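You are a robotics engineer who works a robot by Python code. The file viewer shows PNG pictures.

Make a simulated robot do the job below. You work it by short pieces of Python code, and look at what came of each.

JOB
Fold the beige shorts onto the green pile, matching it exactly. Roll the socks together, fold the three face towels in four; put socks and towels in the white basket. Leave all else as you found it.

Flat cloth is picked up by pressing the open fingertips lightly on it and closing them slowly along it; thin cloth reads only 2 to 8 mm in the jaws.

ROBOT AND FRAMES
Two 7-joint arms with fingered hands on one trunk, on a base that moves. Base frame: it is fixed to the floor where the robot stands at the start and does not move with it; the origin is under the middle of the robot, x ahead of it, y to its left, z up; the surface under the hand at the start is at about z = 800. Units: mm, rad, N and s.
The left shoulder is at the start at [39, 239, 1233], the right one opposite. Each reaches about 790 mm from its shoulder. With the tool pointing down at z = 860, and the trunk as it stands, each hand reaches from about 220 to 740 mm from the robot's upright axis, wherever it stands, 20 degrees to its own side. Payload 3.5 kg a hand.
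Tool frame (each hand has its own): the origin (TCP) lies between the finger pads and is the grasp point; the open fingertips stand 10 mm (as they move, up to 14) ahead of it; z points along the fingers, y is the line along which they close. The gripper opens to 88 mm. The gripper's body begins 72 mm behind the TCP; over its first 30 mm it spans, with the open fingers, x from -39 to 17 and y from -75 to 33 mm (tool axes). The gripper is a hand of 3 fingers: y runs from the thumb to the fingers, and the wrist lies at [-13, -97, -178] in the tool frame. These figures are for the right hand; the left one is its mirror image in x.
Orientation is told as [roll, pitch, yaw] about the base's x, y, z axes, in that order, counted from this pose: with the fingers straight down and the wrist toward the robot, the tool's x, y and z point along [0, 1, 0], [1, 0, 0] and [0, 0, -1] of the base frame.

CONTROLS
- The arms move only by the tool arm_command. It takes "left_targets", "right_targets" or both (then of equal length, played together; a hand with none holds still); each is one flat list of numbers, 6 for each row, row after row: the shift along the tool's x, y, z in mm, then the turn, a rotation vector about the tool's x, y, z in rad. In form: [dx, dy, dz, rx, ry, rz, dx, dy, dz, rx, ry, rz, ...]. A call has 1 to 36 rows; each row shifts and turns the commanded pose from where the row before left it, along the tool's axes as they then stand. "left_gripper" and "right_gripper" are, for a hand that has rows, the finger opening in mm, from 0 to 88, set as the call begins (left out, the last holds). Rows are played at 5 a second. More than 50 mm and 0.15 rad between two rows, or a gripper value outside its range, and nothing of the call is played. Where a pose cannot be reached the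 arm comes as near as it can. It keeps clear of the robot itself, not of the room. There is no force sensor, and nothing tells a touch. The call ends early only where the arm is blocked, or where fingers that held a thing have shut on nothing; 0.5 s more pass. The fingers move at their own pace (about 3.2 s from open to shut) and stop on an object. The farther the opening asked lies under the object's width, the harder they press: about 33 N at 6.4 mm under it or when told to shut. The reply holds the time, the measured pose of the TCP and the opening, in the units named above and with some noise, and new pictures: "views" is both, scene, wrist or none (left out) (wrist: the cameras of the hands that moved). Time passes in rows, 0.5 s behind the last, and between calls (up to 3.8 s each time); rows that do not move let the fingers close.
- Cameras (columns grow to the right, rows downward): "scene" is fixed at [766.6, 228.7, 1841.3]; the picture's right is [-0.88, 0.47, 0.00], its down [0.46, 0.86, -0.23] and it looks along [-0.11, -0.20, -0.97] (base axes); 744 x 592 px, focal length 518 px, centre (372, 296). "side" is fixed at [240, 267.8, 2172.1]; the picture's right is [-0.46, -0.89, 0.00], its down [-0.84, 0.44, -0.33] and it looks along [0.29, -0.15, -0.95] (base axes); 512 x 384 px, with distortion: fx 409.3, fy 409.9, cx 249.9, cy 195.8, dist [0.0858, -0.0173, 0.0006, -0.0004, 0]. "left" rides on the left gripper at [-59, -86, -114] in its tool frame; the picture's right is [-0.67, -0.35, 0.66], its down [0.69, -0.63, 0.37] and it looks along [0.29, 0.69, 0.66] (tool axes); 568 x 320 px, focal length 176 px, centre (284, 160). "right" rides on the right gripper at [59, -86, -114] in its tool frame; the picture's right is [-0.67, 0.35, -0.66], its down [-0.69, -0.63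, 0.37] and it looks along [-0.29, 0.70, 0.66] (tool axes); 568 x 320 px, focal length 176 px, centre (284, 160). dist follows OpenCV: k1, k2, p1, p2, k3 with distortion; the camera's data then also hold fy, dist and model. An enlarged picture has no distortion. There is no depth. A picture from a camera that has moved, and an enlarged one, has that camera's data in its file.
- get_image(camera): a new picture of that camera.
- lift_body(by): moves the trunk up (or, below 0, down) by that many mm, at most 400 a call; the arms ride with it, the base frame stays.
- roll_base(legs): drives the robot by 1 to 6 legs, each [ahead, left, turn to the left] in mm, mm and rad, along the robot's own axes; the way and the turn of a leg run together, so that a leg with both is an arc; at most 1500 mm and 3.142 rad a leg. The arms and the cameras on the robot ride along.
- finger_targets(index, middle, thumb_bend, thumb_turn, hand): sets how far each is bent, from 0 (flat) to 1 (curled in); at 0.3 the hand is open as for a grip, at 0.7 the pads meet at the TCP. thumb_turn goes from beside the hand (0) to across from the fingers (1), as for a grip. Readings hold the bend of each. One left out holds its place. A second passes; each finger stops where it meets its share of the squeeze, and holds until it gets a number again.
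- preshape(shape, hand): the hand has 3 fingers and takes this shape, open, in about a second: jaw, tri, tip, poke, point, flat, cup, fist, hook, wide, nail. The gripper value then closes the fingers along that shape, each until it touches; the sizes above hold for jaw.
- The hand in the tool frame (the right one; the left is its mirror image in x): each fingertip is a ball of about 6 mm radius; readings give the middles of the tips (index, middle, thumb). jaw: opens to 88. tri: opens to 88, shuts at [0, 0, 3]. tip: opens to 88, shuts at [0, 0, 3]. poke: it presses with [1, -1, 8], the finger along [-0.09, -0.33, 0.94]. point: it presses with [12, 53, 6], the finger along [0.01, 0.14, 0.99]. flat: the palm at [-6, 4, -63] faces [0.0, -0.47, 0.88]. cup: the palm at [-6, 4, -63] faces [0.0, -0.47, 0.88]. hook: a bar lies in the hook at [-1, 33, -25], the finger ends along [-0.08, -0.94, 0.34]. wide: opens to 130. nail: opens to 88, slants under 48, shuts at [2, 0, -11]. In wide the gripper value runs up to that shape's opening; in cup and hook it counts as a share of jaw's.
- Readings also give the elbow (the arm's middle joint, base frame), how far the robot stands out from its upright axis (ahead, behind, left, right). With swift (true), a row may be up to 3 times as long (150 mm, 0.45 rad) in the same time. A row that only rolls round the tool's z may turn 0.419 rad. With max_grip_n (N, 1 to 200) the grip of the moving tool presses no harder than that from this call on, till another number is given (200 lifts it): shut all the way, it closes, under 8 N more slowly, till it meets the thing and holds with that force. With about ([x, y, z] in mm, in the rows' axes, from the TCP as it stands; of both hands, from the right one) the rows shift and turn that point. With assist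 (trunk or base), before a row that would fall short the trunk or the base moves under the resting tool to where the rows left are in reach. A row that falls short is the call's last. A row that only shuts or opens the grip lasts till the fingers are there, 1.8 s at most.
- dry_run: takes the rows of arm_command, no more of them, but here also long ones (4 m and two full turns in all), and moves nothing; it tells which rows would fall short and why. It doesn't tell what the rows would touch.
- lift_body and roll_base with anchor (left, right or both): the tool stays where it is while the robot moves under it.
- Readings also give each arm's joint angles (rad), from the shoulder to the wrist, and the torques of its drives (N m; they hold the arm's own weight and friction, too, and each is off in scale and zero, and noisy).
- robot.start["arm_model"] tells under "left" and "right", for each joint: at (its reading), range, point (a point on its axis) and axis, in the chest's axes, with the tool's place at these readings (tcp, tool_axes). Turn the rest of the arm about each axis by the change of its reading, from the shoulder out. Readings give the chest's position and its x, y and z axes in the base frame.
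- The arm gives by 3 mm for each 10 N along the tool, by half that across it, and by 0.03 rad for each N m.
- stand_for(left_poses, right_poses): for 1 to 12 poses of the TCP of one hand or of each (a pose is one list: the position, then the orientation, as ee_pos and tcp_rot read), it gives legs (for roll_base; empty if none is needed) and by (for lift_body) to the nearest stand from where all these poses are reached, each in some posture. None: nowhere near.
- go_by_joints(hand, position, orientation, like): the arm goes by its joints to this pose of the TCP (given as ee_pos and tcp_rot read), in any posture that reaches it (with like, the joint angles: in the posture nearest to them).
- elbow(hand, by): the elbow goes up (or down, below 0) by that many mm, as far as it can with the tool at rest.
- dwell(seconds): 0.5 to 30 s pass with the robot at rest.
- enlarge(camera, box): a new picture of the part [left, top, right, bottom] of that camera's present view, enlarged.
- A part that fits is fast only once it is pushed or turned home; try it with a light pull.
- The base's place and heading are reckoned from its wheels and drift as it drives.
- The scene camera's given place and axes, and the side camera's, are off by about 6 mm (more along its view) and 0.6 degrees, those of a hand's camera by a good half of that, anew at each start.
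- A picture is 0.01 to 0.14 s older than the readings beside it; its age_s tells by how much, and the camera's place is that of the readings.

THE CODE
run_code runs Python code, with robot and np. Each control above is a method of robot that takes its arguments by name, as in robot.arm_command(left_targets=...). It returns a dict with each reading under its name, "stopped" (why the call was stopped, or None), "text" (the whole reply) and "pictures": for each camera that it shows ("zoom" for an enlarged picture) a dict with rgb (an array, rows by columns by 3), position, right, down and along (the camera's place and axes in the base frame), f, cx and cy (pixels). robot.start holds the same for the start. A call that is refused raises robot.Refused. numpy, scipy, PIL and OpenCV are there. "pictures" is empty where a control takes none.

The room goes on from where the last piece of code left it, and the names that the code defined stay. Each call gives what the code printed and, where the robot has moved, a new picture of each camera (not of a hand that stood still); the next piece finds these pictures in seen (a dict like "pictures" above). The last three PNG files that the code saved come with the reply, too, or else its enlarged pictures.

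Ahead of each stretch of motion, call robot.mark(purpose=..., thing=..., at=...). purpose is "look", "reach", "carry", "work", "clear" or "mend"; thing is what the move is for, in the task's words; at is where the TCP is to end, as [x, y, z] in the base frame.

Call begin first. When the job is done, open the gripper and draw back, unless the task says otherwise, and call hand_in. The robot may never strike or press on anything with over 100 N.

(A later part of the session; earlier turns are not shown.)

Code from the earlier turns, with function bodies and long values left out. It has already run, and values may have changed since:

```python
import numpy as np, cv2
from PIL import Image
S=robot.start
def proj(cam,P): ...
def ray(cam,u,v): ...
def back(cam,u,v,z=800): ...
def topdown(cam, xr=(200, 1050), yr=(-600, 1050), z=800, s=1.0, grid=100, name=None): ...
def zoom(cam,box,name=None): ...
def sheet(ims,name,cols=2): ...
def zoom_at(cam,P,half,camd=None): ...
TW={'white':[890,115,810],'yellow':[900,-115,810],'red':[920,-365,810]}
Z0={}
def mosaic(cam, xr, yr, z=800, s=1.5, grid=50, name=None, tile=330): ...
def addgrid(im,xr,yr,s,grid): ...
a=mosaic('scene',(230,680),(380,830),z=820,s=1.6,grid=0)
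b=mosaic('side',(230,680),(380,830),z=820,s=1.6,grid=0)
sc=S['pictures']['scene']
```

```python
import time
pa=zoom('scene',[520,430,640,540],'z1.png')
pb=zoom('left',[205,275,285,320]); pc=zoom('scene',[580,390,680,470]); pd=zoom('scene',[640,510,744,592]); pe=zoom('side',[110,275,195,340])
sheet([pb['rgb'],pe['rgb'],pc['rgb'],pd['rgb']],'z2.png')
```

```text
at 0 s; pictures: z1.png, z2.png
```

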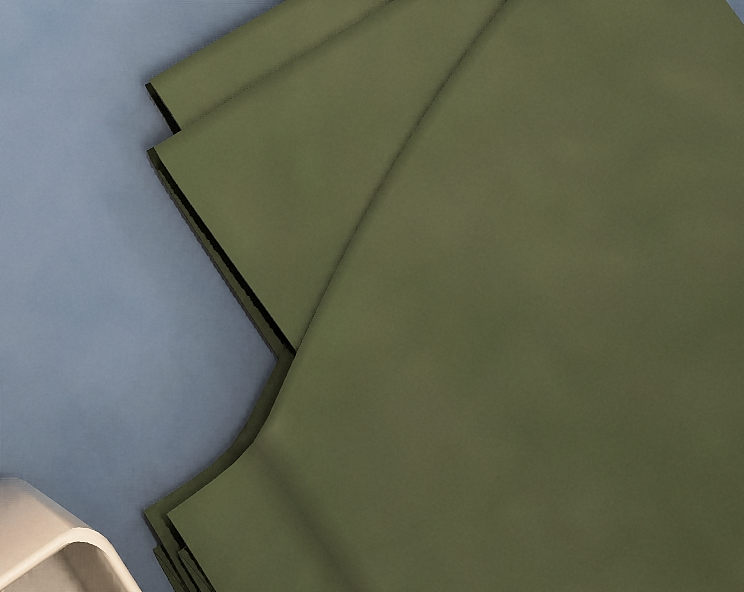

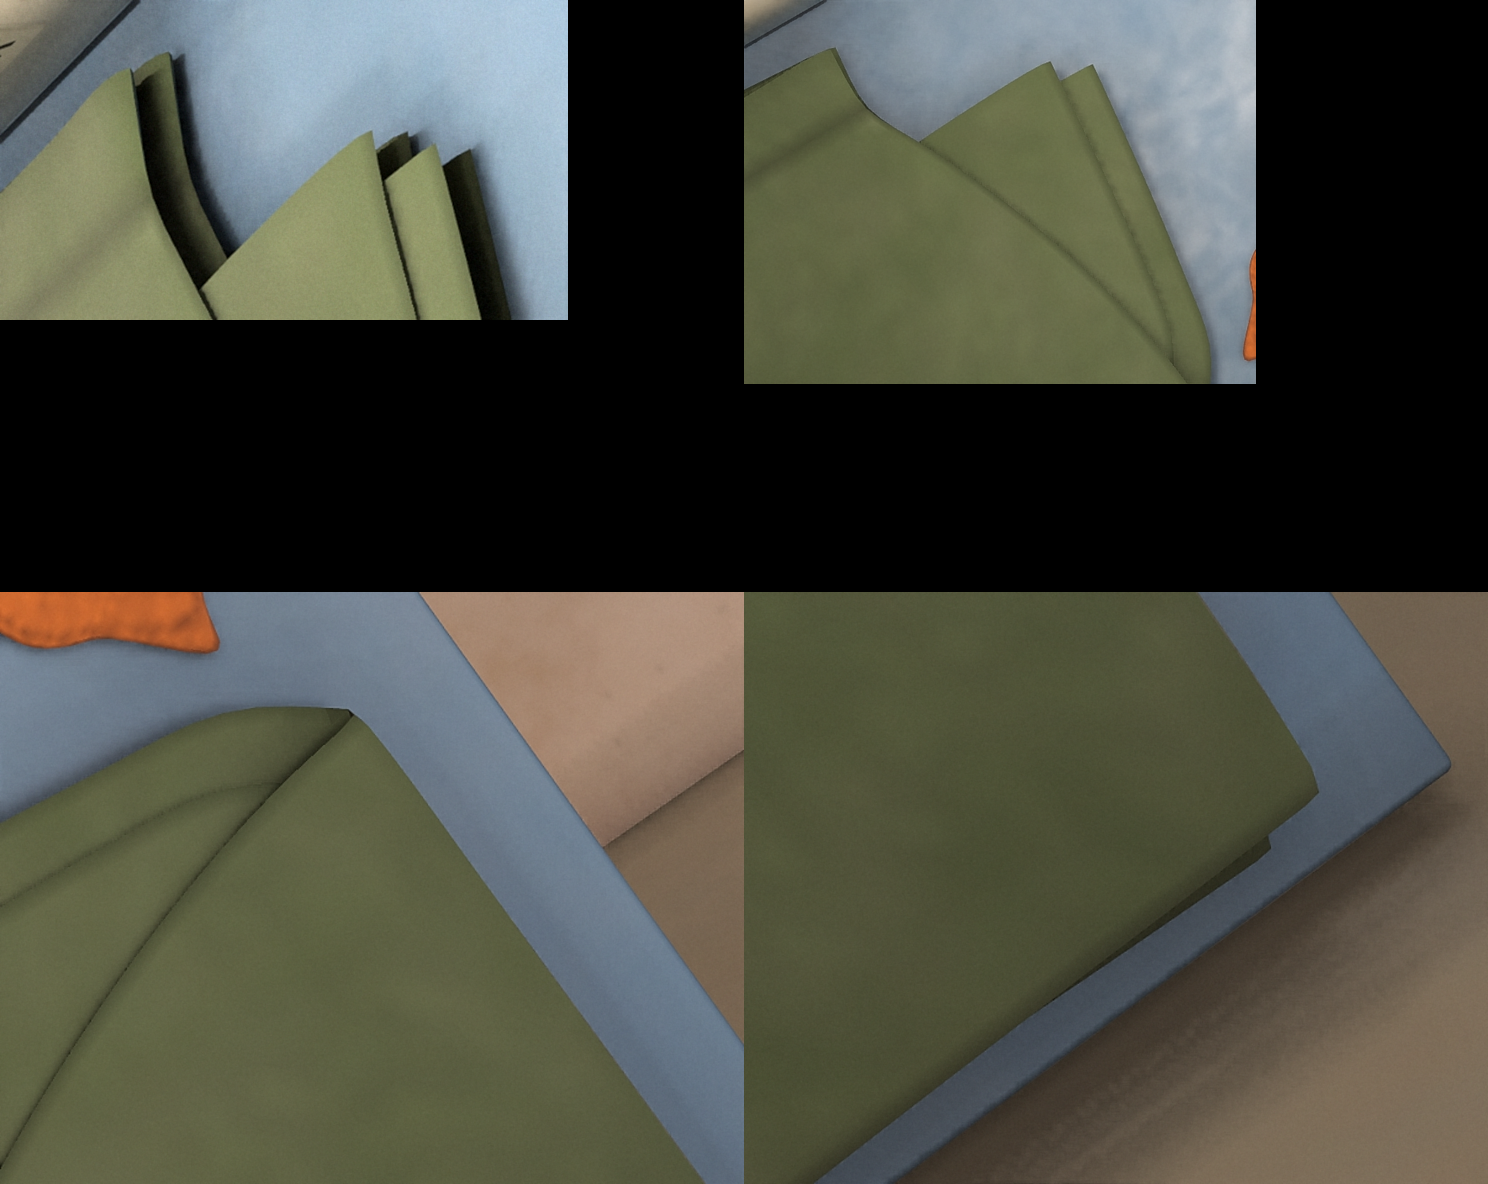

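```python
def tri(obs):
    A=np.zeros((3,3));b=np.zeros(3);rs=[]
    for c,(u,v) in obs:
        o,d=ray(c,u,v); M=np.eye(3)-np.outer(d,d); A+=M;b+=M@o; rs.append((o,M))
    P=np.linalg.solve(A,b); return P.round(1),[round(float(np.linalg.norm(M@(P-o))),1) for o,M in rs]
print('waist top',tri([(pa,(167,514)),(pb,(131,69)),(pe,(91,48))]),tri([(pa,(167,514)),(pe,(91,48))]))
print('waist low',tri([(pa,(143,512)),(pb,(168,53))]))
print('leg top',tri([(pa,(155,148)),(pb,(372,131)),(pe,(306,62))]))
print('leg 2',tri([(pa,(148,83)),(pb,(435,145)),(pe,(348,65))]))
# shorts points from all cameras
pts={'wl':[789,72,802],'crotch':[512,-139,802],'seam':[743,-126,802],'hemLi':[320,-115,802],'hemRi':[325,-185,802],'cuffR':[658,193,802],'cuffL':[654,273,802]}
ZZ={}
for k in ['wl','crotch','hemLi','cuffL']:
    ims=[]
    for cam in ['scene','side','left','right']:
        try:
            p=zoom_at(cam,pts[k],60,S['pictures'][cam]); ZZ[k,cam]=p
            uv=proj(p,pts[k]); x,y=int(uv[0]),int(uv[1])
            im=cv2.copyMakeBorder(p['rgb'],150,150,150,150,cv2.BORDER_CONSTANT)[y:y+300,x:x+300].copy()
            cv2.drawMarker(im,(150,150),(255,0,0),cv2.MARKER_CROSS,10,1)
            if im.shape[:2]!=(300,300): raise Exception('out')
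        except Exception as e: im=np.zeros((300,300,3),np.uint8)
        ims.append(im)
    ZZ[k]=ims
sheet(sum([ZZ[k] for k in ['wl','crotch','hemLi','cuffL']],[]),'z1.png',4)
```

```text
waist top (array([580.9, 545.6, 823.9]), [3.1, 2.1, 3.9]) (array([581. , 549.1, 807.9]), [0.4, 0.4])
waist low (array([586.8, 545.4, 810.4]), [1.9, 1.9])
leg top (array([520.7, 444.5, 821.1]), [2.9, 2.6, 4.1])
leg 2 (array([509.7, 425.6, 817.5]), [3.3, 2.7, 4.3])
at 0 s; pictures: z1.png
```

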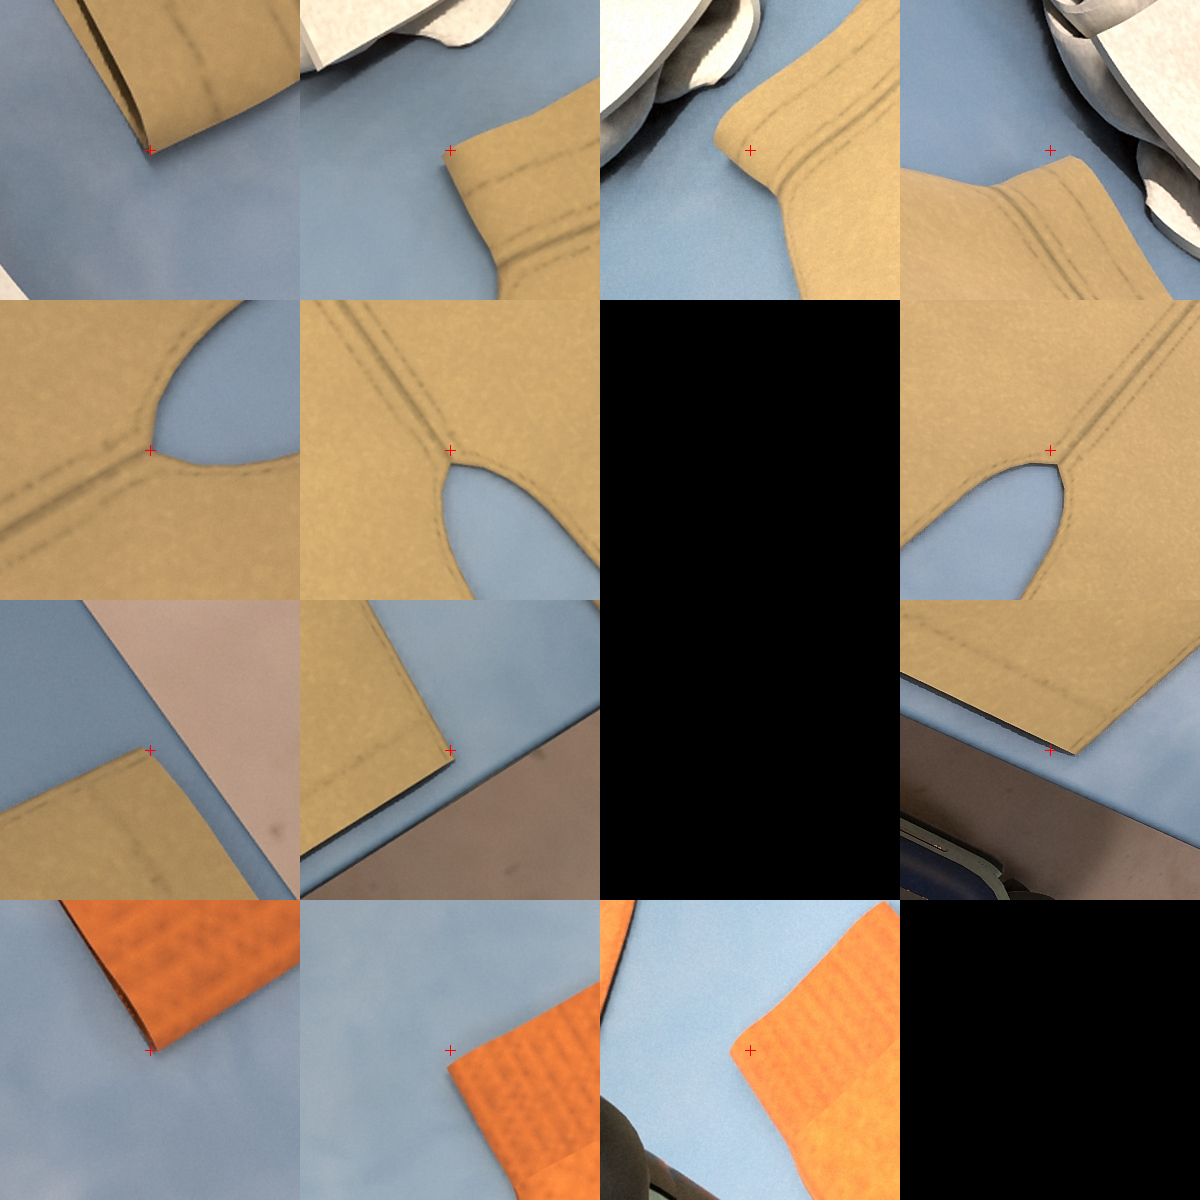

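```python
from scipy.spatial.transform import Rotation as Rot, Slerp
from scipy.optimize import least_squares
R0=np.array([[0,1,0],[1,0,0],[0,0,-1]],float).T
def RPY(r): return Rot.from_euler('xyz',r).as_matrix()@R0
def toRPY(R): return Rot.from_matrix(R@R0.T).as_euler('xyz')
def Rx(a): return Rot.from_euler('x',a,degrees=True).as_matrix()
def Ry(a): return Rot.from_euler('y',a,degrees=True).as_matrix()
def Rz(a): return Rot.from_euler('z',a,degrees=True).as_matrix()
def ORI(yaw=0,pitch=0,roll=0):
    # yaw about z; pitch>0: fingers point forward (along the yawed x); roll>0: fingers point to the left
    return Rz(yaw)@Rx(roll)@Ry(-pitch)@R0
def pose(p,R): return [float(v) for v in p]+[float(v) for v in toRPY(R)]
last=S
def stand(L=None,Rr=None):
    kw={}
    if L: kw['left_poses']=[pose(*a) for a in L]
    if Rr: kw['right_poses']=[pose(*a) for a in Rr]
    r=robot.stand_for(**kw); return r['text']
for p in [(900,115,830),(900,-115,830),(980,310,810),(780,55,810),(700,640,900)]:
    for pit in (0,30,50):
        print(p,pit,'L',stand(L=[(p,ORI(0,pit))]))
sc=S['pictures']['scene']; sd=S['pictures']['side']
zoom('side',[260,270,512,384],'z1.png'); zoom('right',[0,200,160,320],'z2.png'); zoom('scene',[480,0,744,260],'z3.png')
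```

```text
(900, 115, 830) 0 L legs: [[225.0, -75.0, 0.0]]
by: -200.0
(900, 115, 830) 30 L legs: [[150.0, -75.0, 0.0]]
by: -200.0
(900, 115, 830) 50 L legs: [[75.0, 0.0, 0.0]]
by: -300.0
(900, -115, 830) 0 L legs: [[150.0, -75.0, 0.0], [0.0, 0.0, -0.524]]
by: -200.0
(900, -115, 830) 30 L legs: [[225.0, -150.0, 0.0]]
by: -200.0
(900, -115, 830) 50 L legs: [[225.0, -75.0, 0.0]]
by: -200.0
(980, 310, 810) 0 L legs: [[150.0, 225.0, 0.0], [0.0, 0.0, -1.047]]
by: -200.0
(980, 310, 810) 30 L legs: [[225.0, 0.0, 0.0]]
by: -200.0
(980, 310, 810) 50 L legs: [[225.0, 0.0, 0.0]]
by: -200.0
(780, 55, 810) 0 L legs: [[150.0, 0.0, 0.0]]
by: -200.0
(780, 55, 810) 30 L legs: [[75.0, 0.0, 0.0]]
by: -200.0
(780, 55, 810) 50 L legs: []
by: -300.0
(700, 640, 900) 0 L legs: [[150.0, 150.0, 0.0]]
by: -100.0
(700, 640, 900) 30 L legs: [[150.0, 75.0, 0.0]]
by: -100.0
(700, 640, 900) 50 L legs: [[75.0, 75.0, 0.0]]
by: -200.0
at 0 s; pictures: scene, side, z1.png, z2.png, z3.png
```

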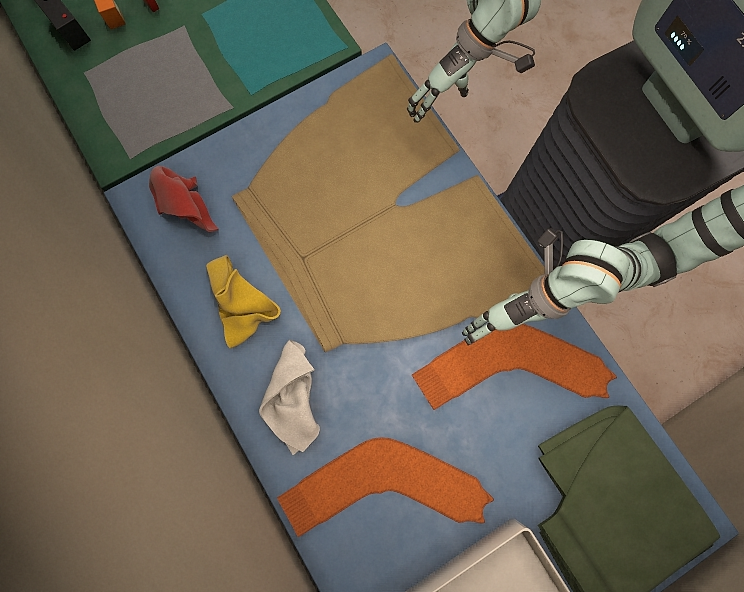

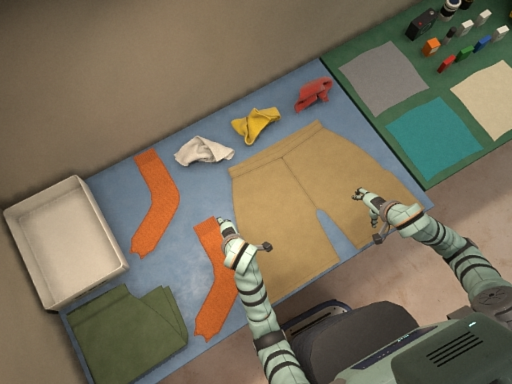

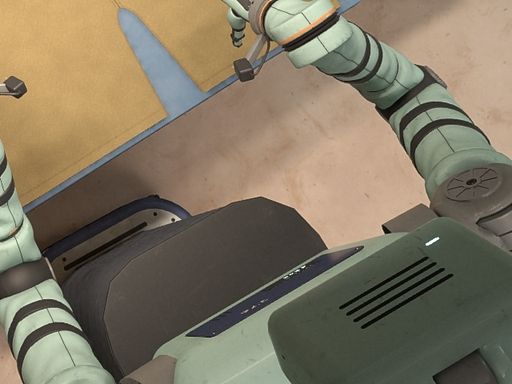

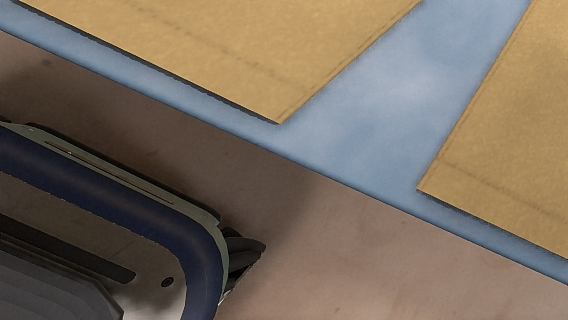

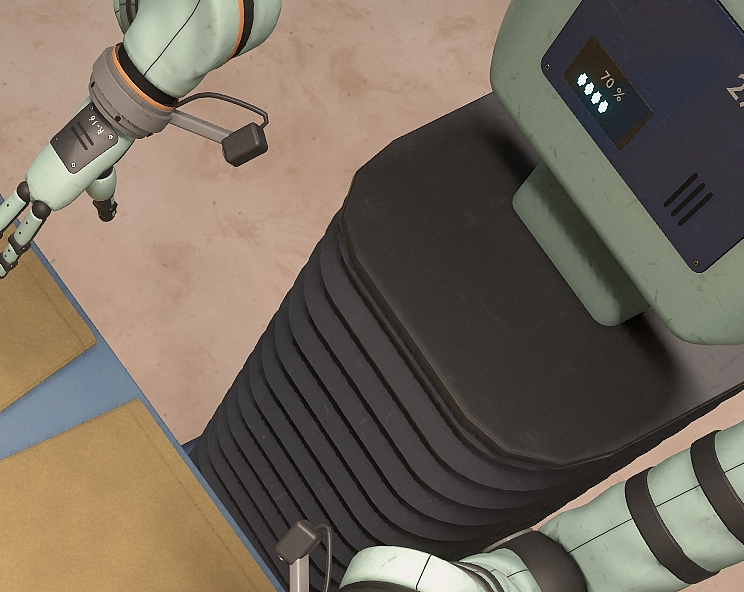

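```python
p1=zoom('side',[260,270,512,384]); p3=zoom('scene',[480,0,744,260])
print('platform right front',tri([(p1,(262,197)),(p3,(357,173))]))
for z in (850,900,950,1000):
    print(z,[back(p1,*uv,z).round() for uv in [(262,197),(230,203),(125,258),(105,295)]],[back(p3,*uv,z).round() for uv in [(357,173),(345,215),(480,430),(560,462)]])
print('screen',tri([(p1,(363,247)),(p3,(542,66))]),tri([(p1,(187,336)),(p3,(697,272))]))
p2=zoom('right',[0,200,160,320])
for z in (100,200,300): print(z,back(p2,10,122,z).round(),back(p2,218,215,z).round(),back(p2,262,245,z).round(),back(p1,50,240,z).round(),back(p1,150,195,z).round())
print(robot.dry_run(left_targets=[0,400,170,0,0,0])['text'])
zoom('side',[400,150,512,240],'z1.png'); zoom('right',[200,240,420,320],'z2.png'); zoom('left',[100,220,260,320],'z3.png')
```

```text
platform right front (array([ 158.4, -118.6, 1015.4]), [10.9, 10.9])
850 [array([ 145., -161.,  850.]), array([ 160., -114.,  850.]), array([165.,  66., 850.]), array([135., 117., 850.])] [array([  36., -202.,  850.]), array([  71., -169.,  850.]), array([ 84.,  73., 850.]), array([ 38., 133., 850.])]
900 [array([ 149., -145.,  900.]), array([163., -99., 900.]), array([168.,  73., 900.]), array([139., 123., 900.])] [array([  73., -180.,  900.]), array([ 106., -149.,  900.]), array([118.,  81., 900.]), array([ 75., 138., 900.])]
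950 [array([ 152., -128.,  950.]), array([166., -85., 950.]), array([171.,  81., 950.]), array([143., 129., 950.])] [array([ 110., -159.,  950.]), array([ 141., -129.,  950.]), array([153.,  89., 950.]), array([112., 143., 950.])]
1000 [array([ 156., -112., 1000.]), array([ 169.,  -70., 1000.]), array([ 174.,   89., 1000.]), array([ 147.,  134., 1000.])] [array([ 146., -137., 1000.]), array([ 176., -109., 1000.]), array([ 187.,   97., 1000.]), array([ 148.,  148., 1000.])]
screen (array([  61.5, -122.3, 1117.4]), [23.4, 23.4]) (array([  75.9,   89.1, 1123.2]), [0.9, 0.9])
100 [223. 109. 100.] [ 229. -127.  100.] [ 222. -194.  100.] [237.  84. 100.] [ 217. -173.  100.]
200 [232.  85. 200.] [ 238. -127.  200.] [ 231. -188.  200.] [237.  93. 200.] [ 218. -152.  200.]
300 [241.  61. 300.] [ 246. -128.  300.] [ 240. -182.  300.] [237. 102. 300.] [ 219. -131.  300.]
left hand would fall short: row 1 (row 1: the arm is stretched; short by 217.0 mm and 0.0 rad; no clear posture reaches the last pose from here; it does with the base 100.0 mm ahead and 0.0 to the left and the trunk moved by -300.0; with assist the robot looks for a place from which the rows are in reach)
left fingertips at the last pose, as now bent (base frame): [[963.0, 185.0, 830.0], [964.0, 199.0, 829.0], [864.0, 190.0, 831.0]]
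at 0 s; pictures: scene, side, z1.png, z2.png, z3.png
```

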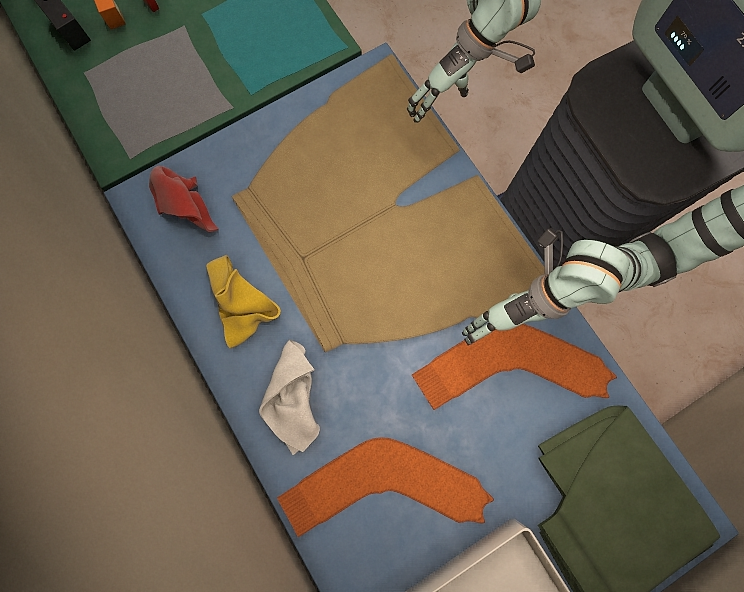

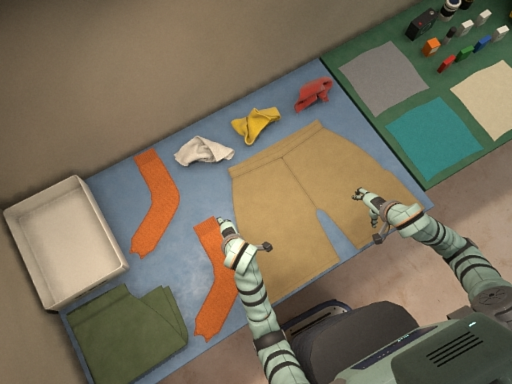

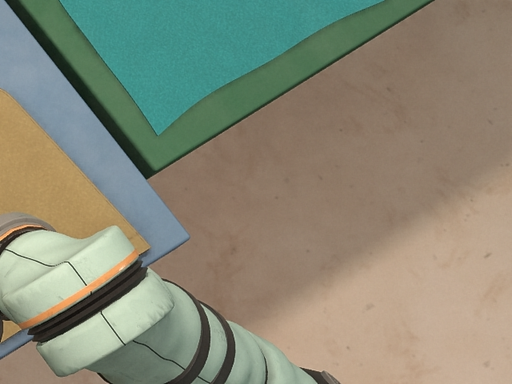

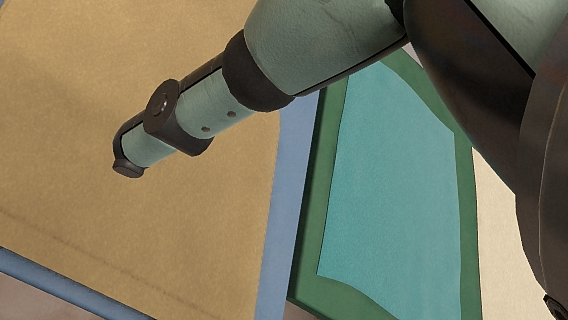

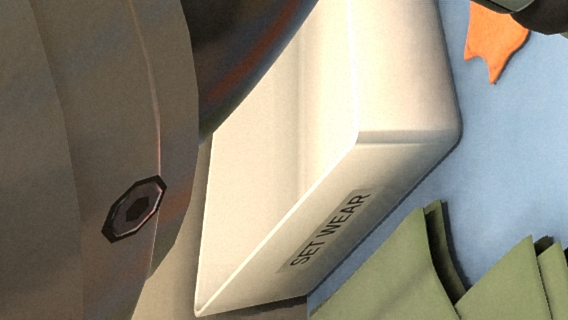

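```python
CMD={h:(np.array(S[h+'_ee_pos'],float),RPY(S[h+'_tcp_rot'])) for h in('left','right')}
def rows_from(start,poses):
    p,R=start; out=[]
    for q,Q in poses:
        q=np.asarray(q,float)
        out+=list(R.T@(q-p))+list(Rot.from_matrix(R.T@Q).as_rotvec()); p,R=q,Q
    return [float(v) for v in out]
def dry(L=None,Rr=None):
    kw={}
    if L: kw['left_targets']=rows_from(CMD['left'],L)
    if Rr: kw['right_targets']=rows_from(CMD['right'],Rr)
    return robot.dry_run(**kw)['text']
import re
for x in range(660,960,20):
    t=dry(L=[((x,226,810),ORI())]).split('\n')[0]
    print(x,t[-230:] if 'short' in t else t)
```

```text
660 every row is in reach
680 every row is in reach
700 left hand would fall short: row 1 (row 1: the arm is stretched; short by 22.0 mm and 0.0 rad; the last pose is in reach with the trunk moved by -100.0 mm; with assist the robot looks for a place from which the rows are in reach)
720 left hand would fall short: row 1 (row 1: the arm is stretched; short by 41.0 mm and 0.0 rad; the last pose is in reach with the trunk moved by -150.0 mm; with assist the robot looks for a place from which the rows are in reach)
740 left hand would fall short: row 1 (row 1: the arm is stretched; short by 60.0 mm and 0.0 rad; the last pose is in reach with the trunk moved by -150.0 mm; with assist the robot looks for a place from which the rows are in reach)
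760 left hand would fall short: row 1 (row 1: the arm is stretched; short by 79.0 mm and 0.0 rad; the last pose is in reach with the trunk moved by -200.0 mm; with assist the robot looks for a place from which the rows are in reach)
780 left hand would fall short: row 1 (row 1: the arm is stretched; short by 97.0 mm and 0.0 rad; the last pose is in reach with the trunk moved by -250.0 mm; with assist the robot looks for a place from which the rows are in reach)
800 left hand would fall short: row 1 (row 1: the arm is stretched; short by 116.0 mm and 0.0 rad; the last pose is in reach with the trunk moved by -250.0 mm; with assist the robot looks for a place from which the rows are in reach)
820 left hand would fall short: row 1 (row 1: the arm is stretched; short by 135.0 mm and 0.0 rad; the last pose is in reach with the trunk moved by -300.0 mm; with assist the robot looks for a place from which the rows are in reach)
840 left hand would fall short: row 1 (row 1: the arm is stretched; short by 153.0 mm and 0.0 rad; the last pose is in reach with the trunk moved by -250.0 mm; with assist the robot looks for a place from which the rows are in reach)
860 left hand would fall short: row 1 (row 1: the arm is stretched; short by 172.0 mm and 0.0 rad; the last pose is in reach with the trunk moved by -300.0 mm; with assist the robot looks for a place from which the rows are in reach)
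880 .0 mm and 0.0 rad; no clear posture reaches the last pose from here; it does with the base 100.0 mm ahead and 0.0 to the left and the trunk moved by -300.0; with assist the robot looks for a place from which the rows are in reach)
900 .0 mm and 0.0 rad; no clear posture reaches the last pose from here; it does with the base 100.0 mm ahead and 0.0 to the left and the trunk moved by -300.0; with assist the robot looks for a place from which the rows are in reach)
920 .0 mm and 0.0 rad; no clear posture reaches the last pose from here; it does with the base 100.0 mm ahead and 0.0 to the left and the trunk moved by -300.0; with assist the robot looks for a place from which the rows are in reach)
940 .0 mm and 0.0 rad; no clear posture reaches the last pose from here; it does with the base 200.0 mm ahead and 0.0 to the left and the trunk moved by -150.0; with assist the robot looks for a place from which the rows are in reach)
at 0 s; pictures: scene, side
```

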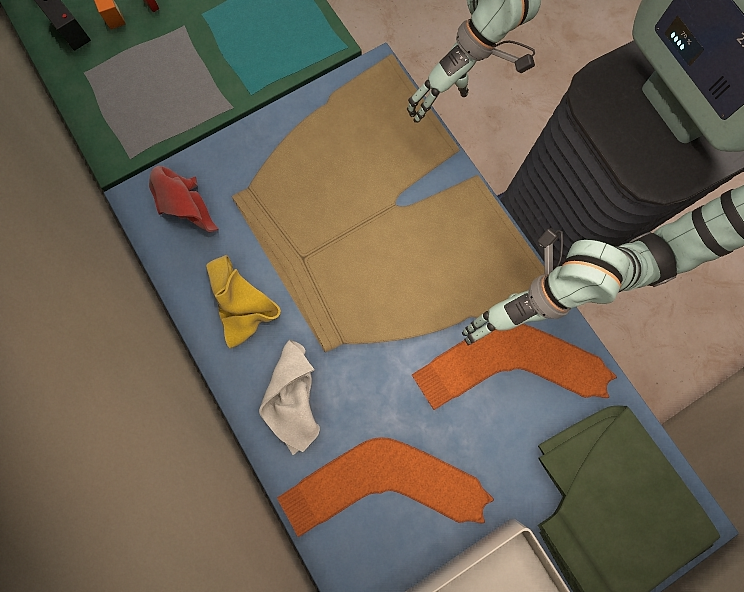

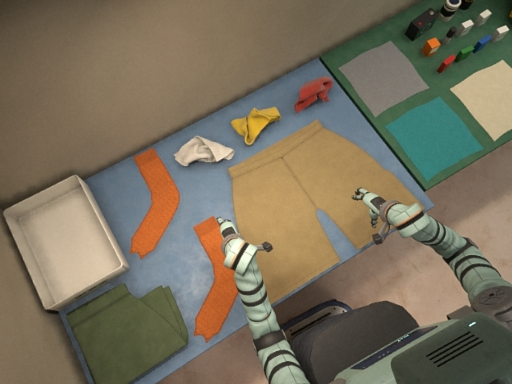

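```python
BASE=np.array(S['robot x, y, heading'],float)
def rel(p,R,b,dl=0):
    # pose as it would be for the robot standing as now, if it stood at b=(x,y,deg) with trunk moved dl
    M=Rz(np.degrees(BASE[2])-b[2]); q=M@(np.array(p,float)-[b[0],b[1],0])+[BASE[0],BASE[1],-dl]
    return q,M@R
def short(t):
    ls=[l for l in t.split('\n') if 'fingertips' not in l]
    return ' | '.join(re.sub(r'; with assist.*','',l)[:200] for l in ls)
# shorts' own frame: centre line
C1=np.array([801,-124.]);C2=np.array([511,-138.5]); eu=(C1-C2)/np.linalg.norm(C1-C2); ev=np.array([-eu[1],eu[0]])
print(np.degrees(np.arctan2(eu[1],eu[0])))
def SP(u,s,z): 
    q=C2+u*eu+s*ev; return np.array([q[0],q[1],z])
def SU(x,y): d=np.array([x,y])-C2; return round(d@eu,1),round(d@ev,1)
for n,q in dict(wl=(789,72),wr=(814,-323),bandl=(749,74),bandr=(773,-325),hemr=(338,-471),hemri=(325,-185),hemli=(320,-115),hipr=(530,-428),hipr2=(508,-445)).items(): print(n,SU(*q))
def test(hd,bx,by,roll,dl,yawA,yawB,rA=35,rB=35):
    uA,sA,uB,sB=245,180,-150,305
    b1=(bx,by,hd); b2=(bx+roll*0.05,by-roll,hd)
    hA=np.sqrt(max(sA**2-(roll/2)**2,400)); hB=np.sqrt(sB**2-(roll/2)**2)
    A=[rel(SP(uA,sA,900),ORI(yawA),b1,dl),rel(SP(uA,sA,812),ORI(yawA),b1,dl),rel(SP(uA,roll/2,812+hA),Rx(rA/2)@ORI(yawA),b1,dl),rel(SP(uA,-sA,820),Rx(rA)@ORI(yawA),b2,dl)]
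    B=[rel(SP(uB,sB,900),ORI(yawB),b1,dl),rel(SP(uB,sB,812),ORI(yawB),b1,dl),rel(SP(uB,roll/2,812+hB),Rx(rB/2)@ORI(yawB),b1,dl),rel(SP(uB,-sB,820),Rx(rB)@ORI(yawB),b2,dl)]
    return short(dry(L=B,Rr=A))
t=time.time()
for hd in (45,60):
  for by in (-200,-260,-320):
    print(hd,by,test(hd,85,by,320,-50,20,20))
print(time.time()-t)
```

```text
2.8624052261117474
wl (np.float64(288.2), np.float64(196.4))
wr (np.float64(293.4), np.float64(-199.4))
bandl (np.float64(248.3), np.float64(200.3))
bandr (np.float64(252.4), np.float64(-199.4))
hemr (np.float64(-189.4), np.float64(-323.4))
hemri (np.float64(-188.1), np.float64(-37.2))
hemli (np.float64(-189.6), np.float64(33.0))
hipr (np.float64(4.5), np.float64(-290.1))
hipr2 (np.float64(-18.3), np.float64(-306.0))
45 -200 left hand would fall short: row 4 (row 4: the arm would meet the robot's body; short by 83.0 mm and 0.087 rad; no clear posture reaches the last pose from here; it does with the base -100.0 mm ahead a
45 -260 every row is in reach
45 -320 right hand would fall short: row 1, 2, 3 (row 1: the arm is stretched; short by 13.0 mm and 0.017 rad; another posture of the arm reaches the last pose
60 -200 left hand would fall short: row 4 (row 4: the arm would meet the robot's body; short by 154.0 mm and 0.175 rad; no clear posture reaches the last pose from here; it does with the base -71.0 mm ahead a
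60 -260 left hand would fall short: row 4 (row 4: the arm would meet the robot's body; short by 5.0 mm and 0.0 rad; no clear posture reaches the last pose from here; it does with the base -100.0 mm ahead and 
60 -320 every row is in reach
3.9523813724517822
at 0 s; pictures: scene, side
```

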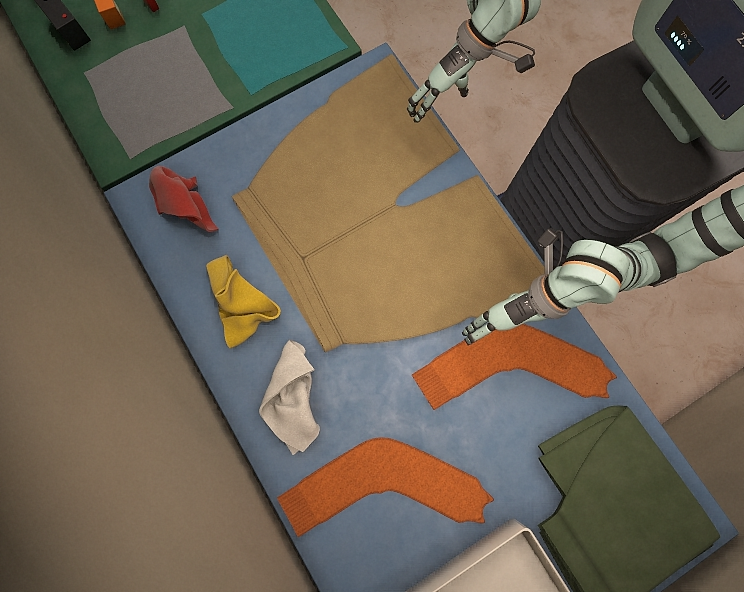

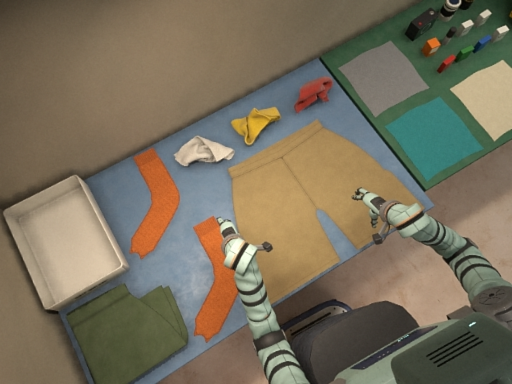

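```python
for hd in (55,65):
  for dl in (-90,):
    for by in (-220,-260,-300,-340):
      for ya in (5,30):
        print(hd,dl,by,ya,test(hd,45,by,320,dl,ya,5)[:130])
```

```text
55 -90 -220 5 left hand would fall short: row 4 (row 4: the arm would meet the robot's body; short by 24.0 mm and 0.017 rad; no clear posture re
55 -90 -220 30 left hand would fall short: row 4 (row 4: the arm would meet the robot's body; short by 24.0 mm and 0.017 rad; no clear posture re
55 -90 -260 5 every row is in reach
55 -90 -260 30 every row is in reach
55 -90 -300 5 right hand would fall short: row 2 (row 2: the arm is stretched; short by 23.0 mm and 0.0 rad; another posture of the arm reaches 
55 -90 -300 30 every row is in reach
55 -90 -340 5 right hand would fall short: row 1, 2, 3 (row 1: the arm is stretched; short by 19.0 mm and 0.052 rad; another posture of the arm 
55 -90 -340 30 right hand would fall short: row 2, 3 (row 2: the arm is stretched; short by 78.0 mm and 0.0 rad; another posture of the arm reach
65 -90 -220 5 left hand would fall short: row 4 (row 4: the arm would meet the robot's body; short by 85.0 mm and 0.087 rad; no clear posture re
65 -90 -220 30 left hand would fall short: row 4 (row 4: the arm would meet the robot's body; short by 85.0 mm and 0.087 rad; no clear posture re
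65 -90 -260 5 left hand would fall short: row 4 (row 4: the arm would meet the robot's body; short by 36.0 mm and 0.035 rad; no clear posture re
65 -90 -260 30 left hand would fall short: row 4 (row 4: the arm would meet the robot's body; short by 36.0 mm and 0.035 rad; no clear posture re
65 -90 -300 5 every row is in reach
65 -90 -300 30 every row is in reach
65 -90 -340 5 every row is in reach
65 -90 -340 30 every row is in reach
at 0 s; pictures: scene, side
```

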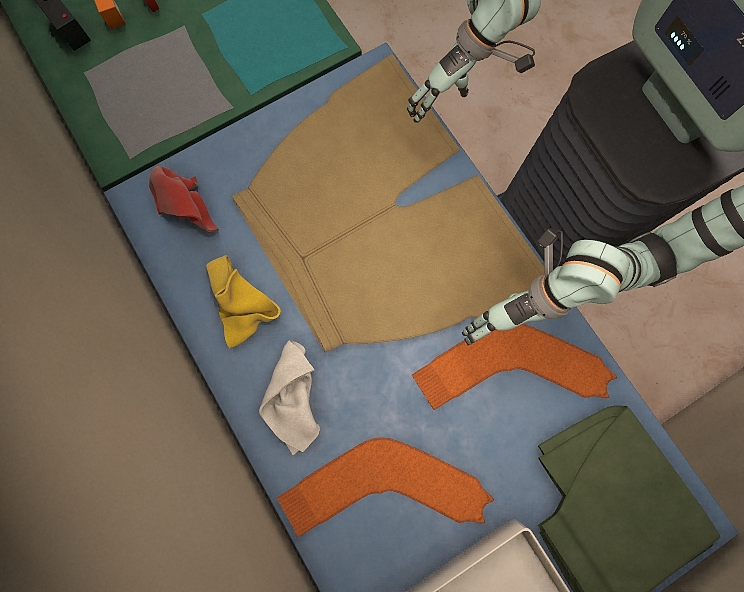

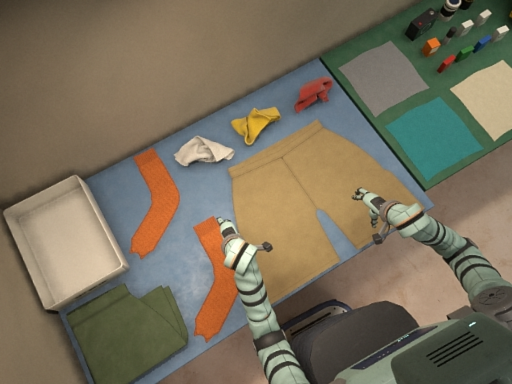

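```python
def sync(r,hands=('left','right')):
    global last,BASE
    last=r; BASE=np.array(r['robot x, y, heading'],float)
    for h in hands: CMD[h]=(np.array(r[h+'_ee_pos'],float),RPY(r[h+'_tcp_rot']))
def status(r=None,hands=('left','right')):
    r=r or last
    print('t',r['time_s'],'stopped',r['stopped'],'base',r['robot x, y, heading'],'chest',r['chest position'])
    for h in hands:
        if h+'_ee_pos' in r:
            print(h,r[h+'_ee_pos'],'err',(np.array(r[h+'_ee_pos'])-CMD[h][0]).round(1),'rpy',np.degrees(r[h+'_tcp_rot']).round(1),'w',r[h+'_grip_width'],'elbow',r[h+'_elbow'],'tips',r[h+'_fingertips'])
def leg_to(x,y,hd,frm=None):
    b=BASE if frm is None else frm
    th=np.radians(hd)-b[2]; d=np.array([x-b[0],y-b[1],0.])
    k=1 if abs(th)<1e-6 else 2*np.sin(th/2)/th
    v=Rz(-np.degrees(b[2]+th/2))@d/k
    return [float(v[0]),float(v[1]),float(th)]
def drive(x,y,hd,**kw):
    r=robot.roll_base(legs=[leg_to(x,y,hd)],**kw); sync(r); status(r); return r
def lift(by,**kw):
    r=robot.lift_body(by=by,**kw); sync(r); status(r); print(r['chest axes'],r['trunk travel left (down, up)']); return r
uA,sA,uB,sB=248,180,-150,303
robot.mark(purpose='reach',thing='beige shorts',at=[float(v) for v in SP(uA,sA,812)])
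r=drive(45,-305,62)
print(r['text'])
r=lift(-90)
```

```text
t 3.3 stopped None base [48.6, -307.2, 1.098] chest [44.8, -317.1, 1232.1]
left [115.1, 236.4, 1000.0] err [0. 0. 0.] rpy [ 0.1  0.1 62.9] w 87.7 elbow [-56.0, -21.0, 983.0] tips [[-4.3, 48.6, 2.3], [8.8, 49.7, 3.4], [1.1, -49.8, 1.5]]
right [403.6, -38.6, 1014.0] err [0. 0. 0.] rpy [ 0.   0.2 62.8] w 87.7 elbow [457.0, -322.0, 996.0] tips [[5.4, 48.9, 1.9], [-9.0, 50.5, 2.4], [-0.5, -50.4, 1.2]]
time_s: 3.3
left_ee_pos: [115.1, 236.4, 1000.0]
left_tcp_rot: [0.002, 0.002, 1.098]
left_grip_width: 87.7
left_shape: jaw
left_bend: [0.3, 0.3, 0.3, 0.97]
left_fingertips: [[-4.3, 48.6, 2.3], [8.8, 49.7, 3.4], [1.1, -49.8, 1.5]]
left_joint angles: [0.586, 0.007, 0.072, 1.925, 0.742, -2.234, 0.871]
left_joint torques: [10.58, -0.2, 0.49, 3.85, 0.02, 0.17, -0.08]
left_elbow: [-56.0, -21.0, 983.0]
right_ee_pos: [403.6, -38.6, 1014.0]
right_tcp_rot: [0.0, 0.004, 1.096]
right_grip_width: 87.7
right_shape: jaw
right_bend: [0.3, 0.3, 0.3, 0.97]
right_fingertips: [[5.4, 48.9, 1.9], [-9.0, 50.5, 2.4], [-0.5, -50.4, 1.2]]
right_joint angles: [0.443, 0.515, -0.269, 2.382, 1.388, -2.548, 1.698]
right_joint torques: [5.31, 2.4, 2.5, 2.9, -0.09, -0.09, 0.3]
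right_elbow: [457.0, -322.0, 996.0]
trunk travel left (down, up): [-308.0, 147.0]
robot x, y, heading: [48.6, -307.2, 1.098]
stands out: [580.0, 260.0, 300.0, 440.0]
chest position: [44.8, -317.1, 1232.1]
chest axes: [[0.4545, 0.8886, -0.0615], [-0.8903, 0.4553, -0.0002], [0.0278, 0.0548, 0.9981]]
t 4.9 stopped None base [48.6, -307.2, 1.098] chest [57.6, -293.7, 1140.8]
left [115.1, 235.2, 911.7] err [0. 0. 0.] rpy [-0.1  0.  63. ] w 87.7 elbow [-105.0, 29.0, 890.0] tips [[-4.3, 48.6, 2.3], [8.8, 49.7, 3.4], [1.1, -49.8, 1.5]]
right [404.3, -40.2, 925.1] err [0. 0. 0.] rpy [ 0.   0.1 62.7] w 87.7 elbow [578.0, -322.0, 1044.0] tips [[5.4, 48.9, 1.9], [-9.0, 50.5, 2.4], [-0.5, -50.4, 1.2]]
[[0.4502, 0.8802, -0.1505], [-0.8903, 0.4554, 0.0005], [0.069, 0.1338, 0.9886]] [-218.0, 237.0]
at 5 s; pictures: scene, right, left, side
```

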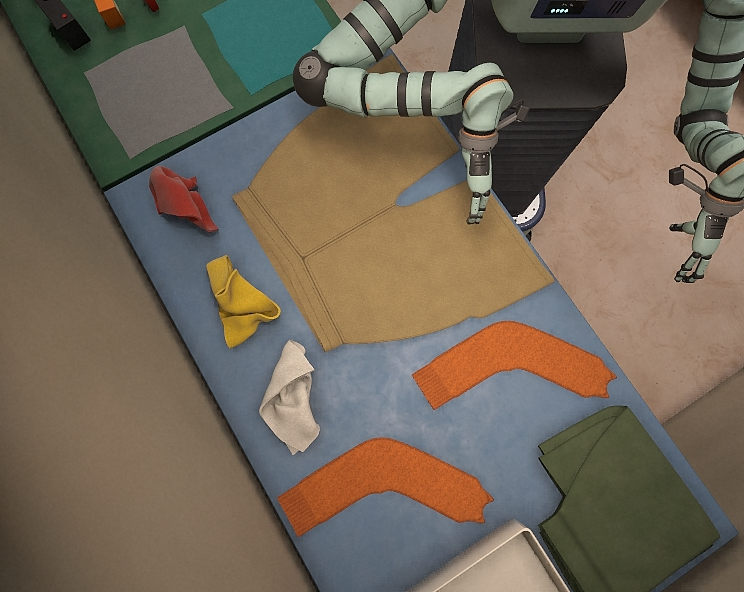

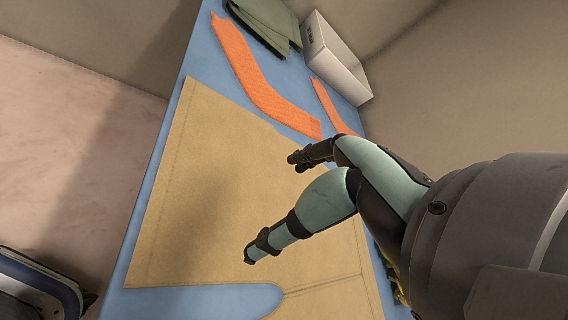

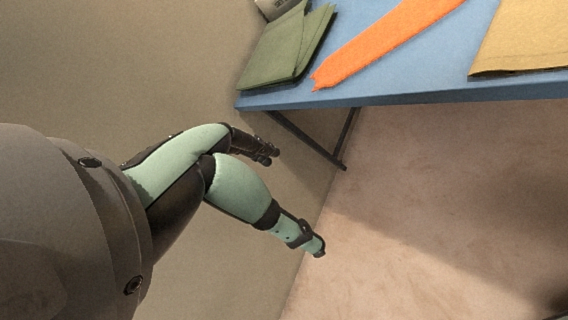

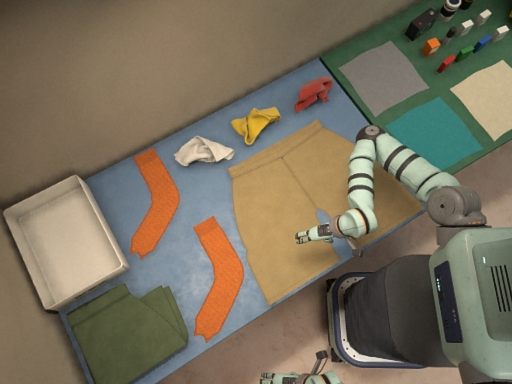

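```python
lc=seen['left']; rc=seen['right']
print('leg foot',back(lc,345,168,0).round(),'wall foot',back(lc,280,320,0).round(),back(lc,328,195,0).round(),back(rc,0,33,0).round(),back(rc,166,100,0).round())
print('edge',back(lc,240,96,800).round(),back(lc,568,85,800).round(),back(rc,98,318,800).round(),back(rc,190,30,800).round())
print('hemL',back(lc,468,74,803).round(),back(rc,188,75,803).round(),back(seen['scene'],555,280,803).round())
print('hemLi',back(rc,124,288,803).round(),'crotch',back(rc,283,296,803).round())
pl=zoom('left',[215,0,385,125]); pr=zoom('right',[200,0,385,115]); pl2=zoom('left',[440,20,568,105]); pr2=zoom('right',[160,50,300,140])
sheet([pl['rgb'],pr['rgb'],pl2['rgb'],pr2['rgb']],'z1.png')
SH0=mosaic('scene',(270,870),(-550,250),z=802,s=1.6,name='shorts.png')
```

```text
leg foot [327. 724.   0.] wall foot [-667.  691.    0.] [123. 752.   0.] [-314.  702.    0.] [266. 740.   0.]
edge [300. 745. 800.] [295. 113. 800.] [ 321. -133.  800.] [291. 273. 800.]
hemL [311. 176. 803.] [314. 163. 803.] [301. 163. 803.]
hemLi [ 331. -114.  803.] crotch [ 516. -138.  803.]
at 5 s; pictures: z1.png, shorts.png
```

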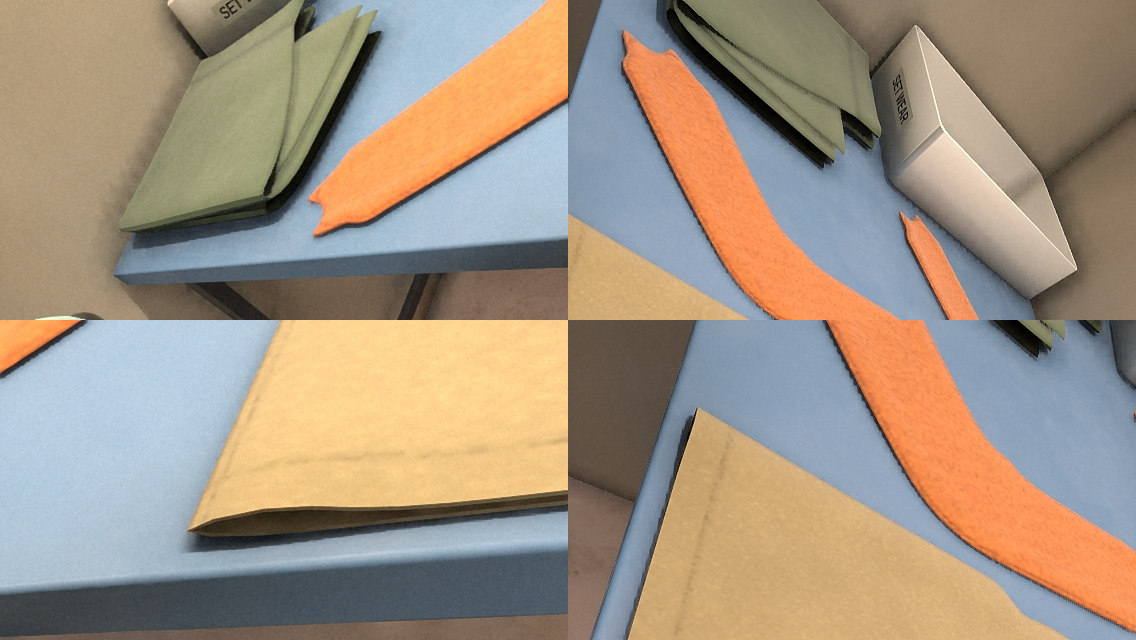

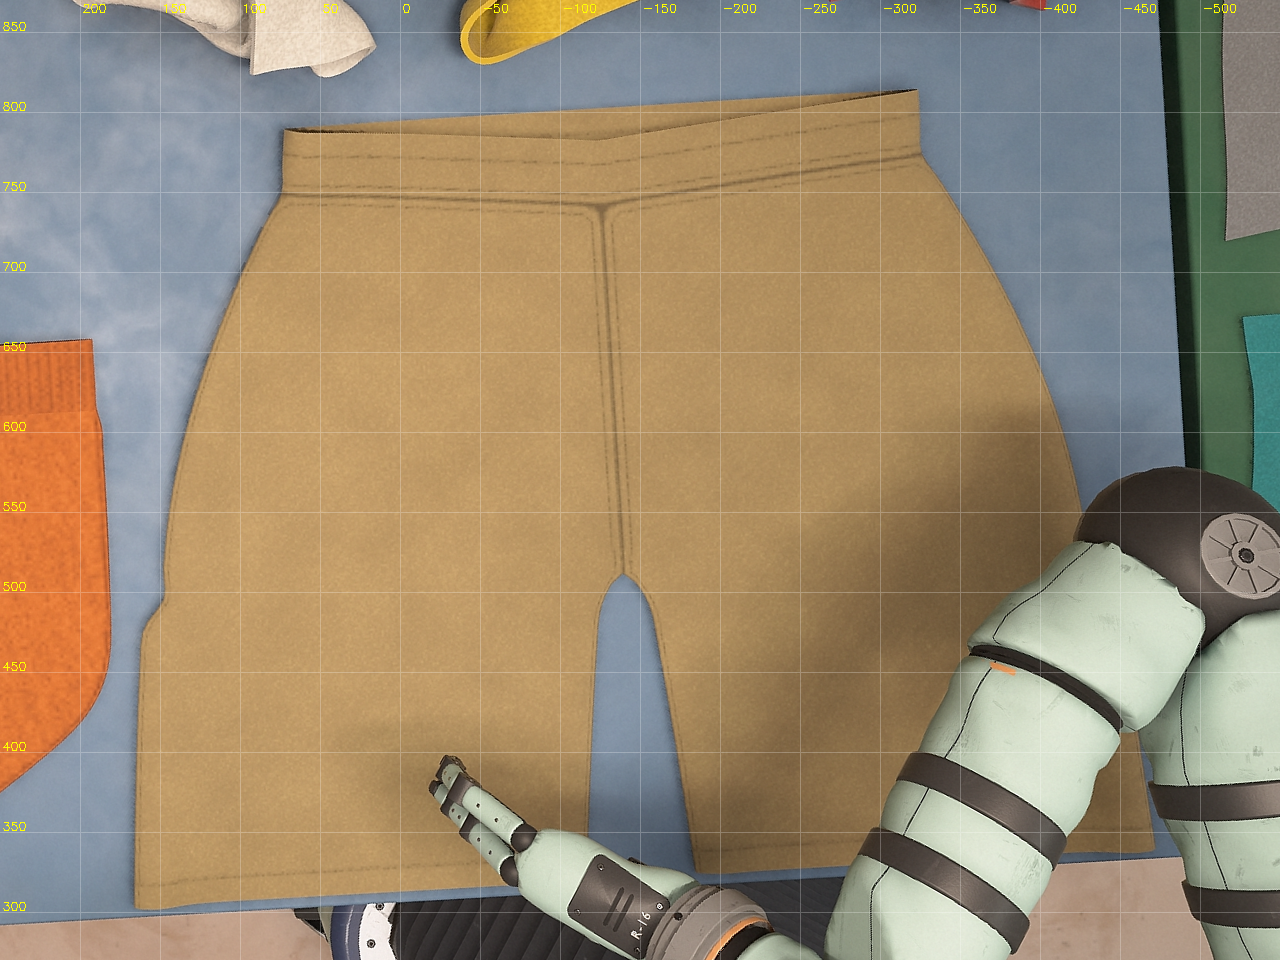

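```python
XR=(250,1060);YR=(-520,780)
def bluemask(im):
    f=im.astype(float)+1
    return (f[...,2]/f[...,0]>1.12)&(f[...,2]>f[...,1]*1.02)&(f.sum(-1)>90)
def warm(im):
    hsv=cv2.cvtColor(im,cv2.COLOR_RGB2HSV)
    return (hsv[...,0]<32)&(hsv[...,1]>85)&(hsv[...,2]>70)
def edgepts(cam):
    im=cam['rgb']; b=bluemask(im); w=warm(im)
    k=np.ones((3,3),np.uint8)
    e=cv2.dilate(b.astype(np.uint8),np.ones((5,5),np.uint8)).astype(bool)&w&~cv2.erode(w.astype(np.uint8),k).astype(bool)
    v,u=np.nonzero(e); return u+0.5,v+0.5
def backv(cam,u,v,z):
    x=(u-cam['cx'])/cam['f']; y=(v-cam['cy'])/cam.get('fy',cam['f'])
    d=x[:,None]*cam['right']+y[:,None]*cam['down']+cam['along']
    return cam['position']+d*((z-cam['position'][2])/d[:,2])[:,None]
from scipy.spatial import cKDTree
def ref_edges(boxes):
    out=[]
    for b in boxes:
        p=zoom('scene',b); u,v=edgepts(p); out.append(backv(p,u,v,805)[:,:2])
    return np.vstack(out)
REF=ref_edges([[200,30,480,250],[220,200,480,410],[400,130,660,340],[380,280,660,470],[260,400,520,592]])
def fit_off(cams,REF,maxd=450,fitz=False):
    T=cKDTree(REF); E=[]
    for c in cams:
        u,v=edgepts(c); P=backv(c,u,v,805); m=(np.linalg.norm(P-c['position'],axis=1)<maxd)&(P[:,0]>290); E.append((c,u[m],v[m]))
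    def res(q):
        P=np.vstack([backv(c,u,v,805+(q[3] if fitz else 0))[:,:2] for c,u,v in E]); c0=np.array([500,0.])
        Q=(P-c0)@Rz(-q[2]/10)[:2,:2].T+c0-q[:2]
        return T.query(Q)[0]
    best=min((least_squares(res,[a,b,0,0],loss='cauchy',f_scale=1.5,diff_step=None) for a,b in[(0,0),(10,0),(10,10),(-8,-5)]),key=lambda s:s.cost)
    return best.x.round(1),np.median(res(best.x)).round(2),len(res(best.x))
for cams,n in [([S['pictures']['right']],'r0'),([S['pictures']['left']],'l0'),([S['pictures']['right'],S['pictures']['left']],'both0'),([rc],'r1'),([lc],'l1'),([rc,lc],'both1')]:
    print(n,fit_off(cams,REF,600),fit_off(cams,REF,600,True))
# fingertips in the fixed cameras
def tips(r,h):
    return np.array(r[h+'_ee_pos'])+np.array(r[h+'_fingertips'])@RPY(r[h+'_tcp_rot']).T
def showtips(r=None,name='tips.png',half=60,cams=('scene','side'),hands=('left','right')):
    r=r or last; ims=[]
    for h in hands:
        for cam in cams:
            try:
                p=zoom_at(cam,r[h+'_ee_pos'],half); im=p['rgb'].copy()
                for t in tips(r,h):
                    uv=proj(p,t); cv2.circle(im,(int(uv[0]),int(uv[1])),int(6*p['f']/((t-p['position'])@p['along'])),(255,0,0),1)
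                ims.append(im)
            except Exception as e: print(h,cam,e)
    sheet(ims,name)
showtips(half=90)
```

```text
r0 (array([  1.8, -12.1, -24.2,   0. ]), np.float64(4.88), 667) (array([  0.4,  -5.8,   3.7, -13.1]), np.float64(1.34), 667)
l0 (array([1. , 3.7, 0.6, 0. ]), np.float64(1.01), 697) (array([0.9, 3.7, 0.4, 0.1]), np.float64(1.01), 697)
both0 (array([0.9, 3.3, 0.7, 0. ]), np.float64(2.8), 1364) (array([0.9, 3.2, 0.6, 0.2]), np.float64(2.8), 1364)
r1 (array([  8. , -10.2,   7.5,   0. ]), np.float64(3.62), 772) (array([  9.4,   0.5,   4.7, -10.3]), np.float64(1.76), 772)
l1 (array([ 2. , 10.8,  8.7,  0. ]), np.float64(0.83), 412) (array([ 5.6, 11.9,  6.2, -3.7]), np.float64(0.71), 412)
both1 (array([  8. , -10.2,  -2.9,   0. ]), np.float64(4.22), 1184) (array([ 8.9,  0. ,  1. , -9.3]), np.float64(3.9), 1184)
at 5 s; pictures: tips.png
```

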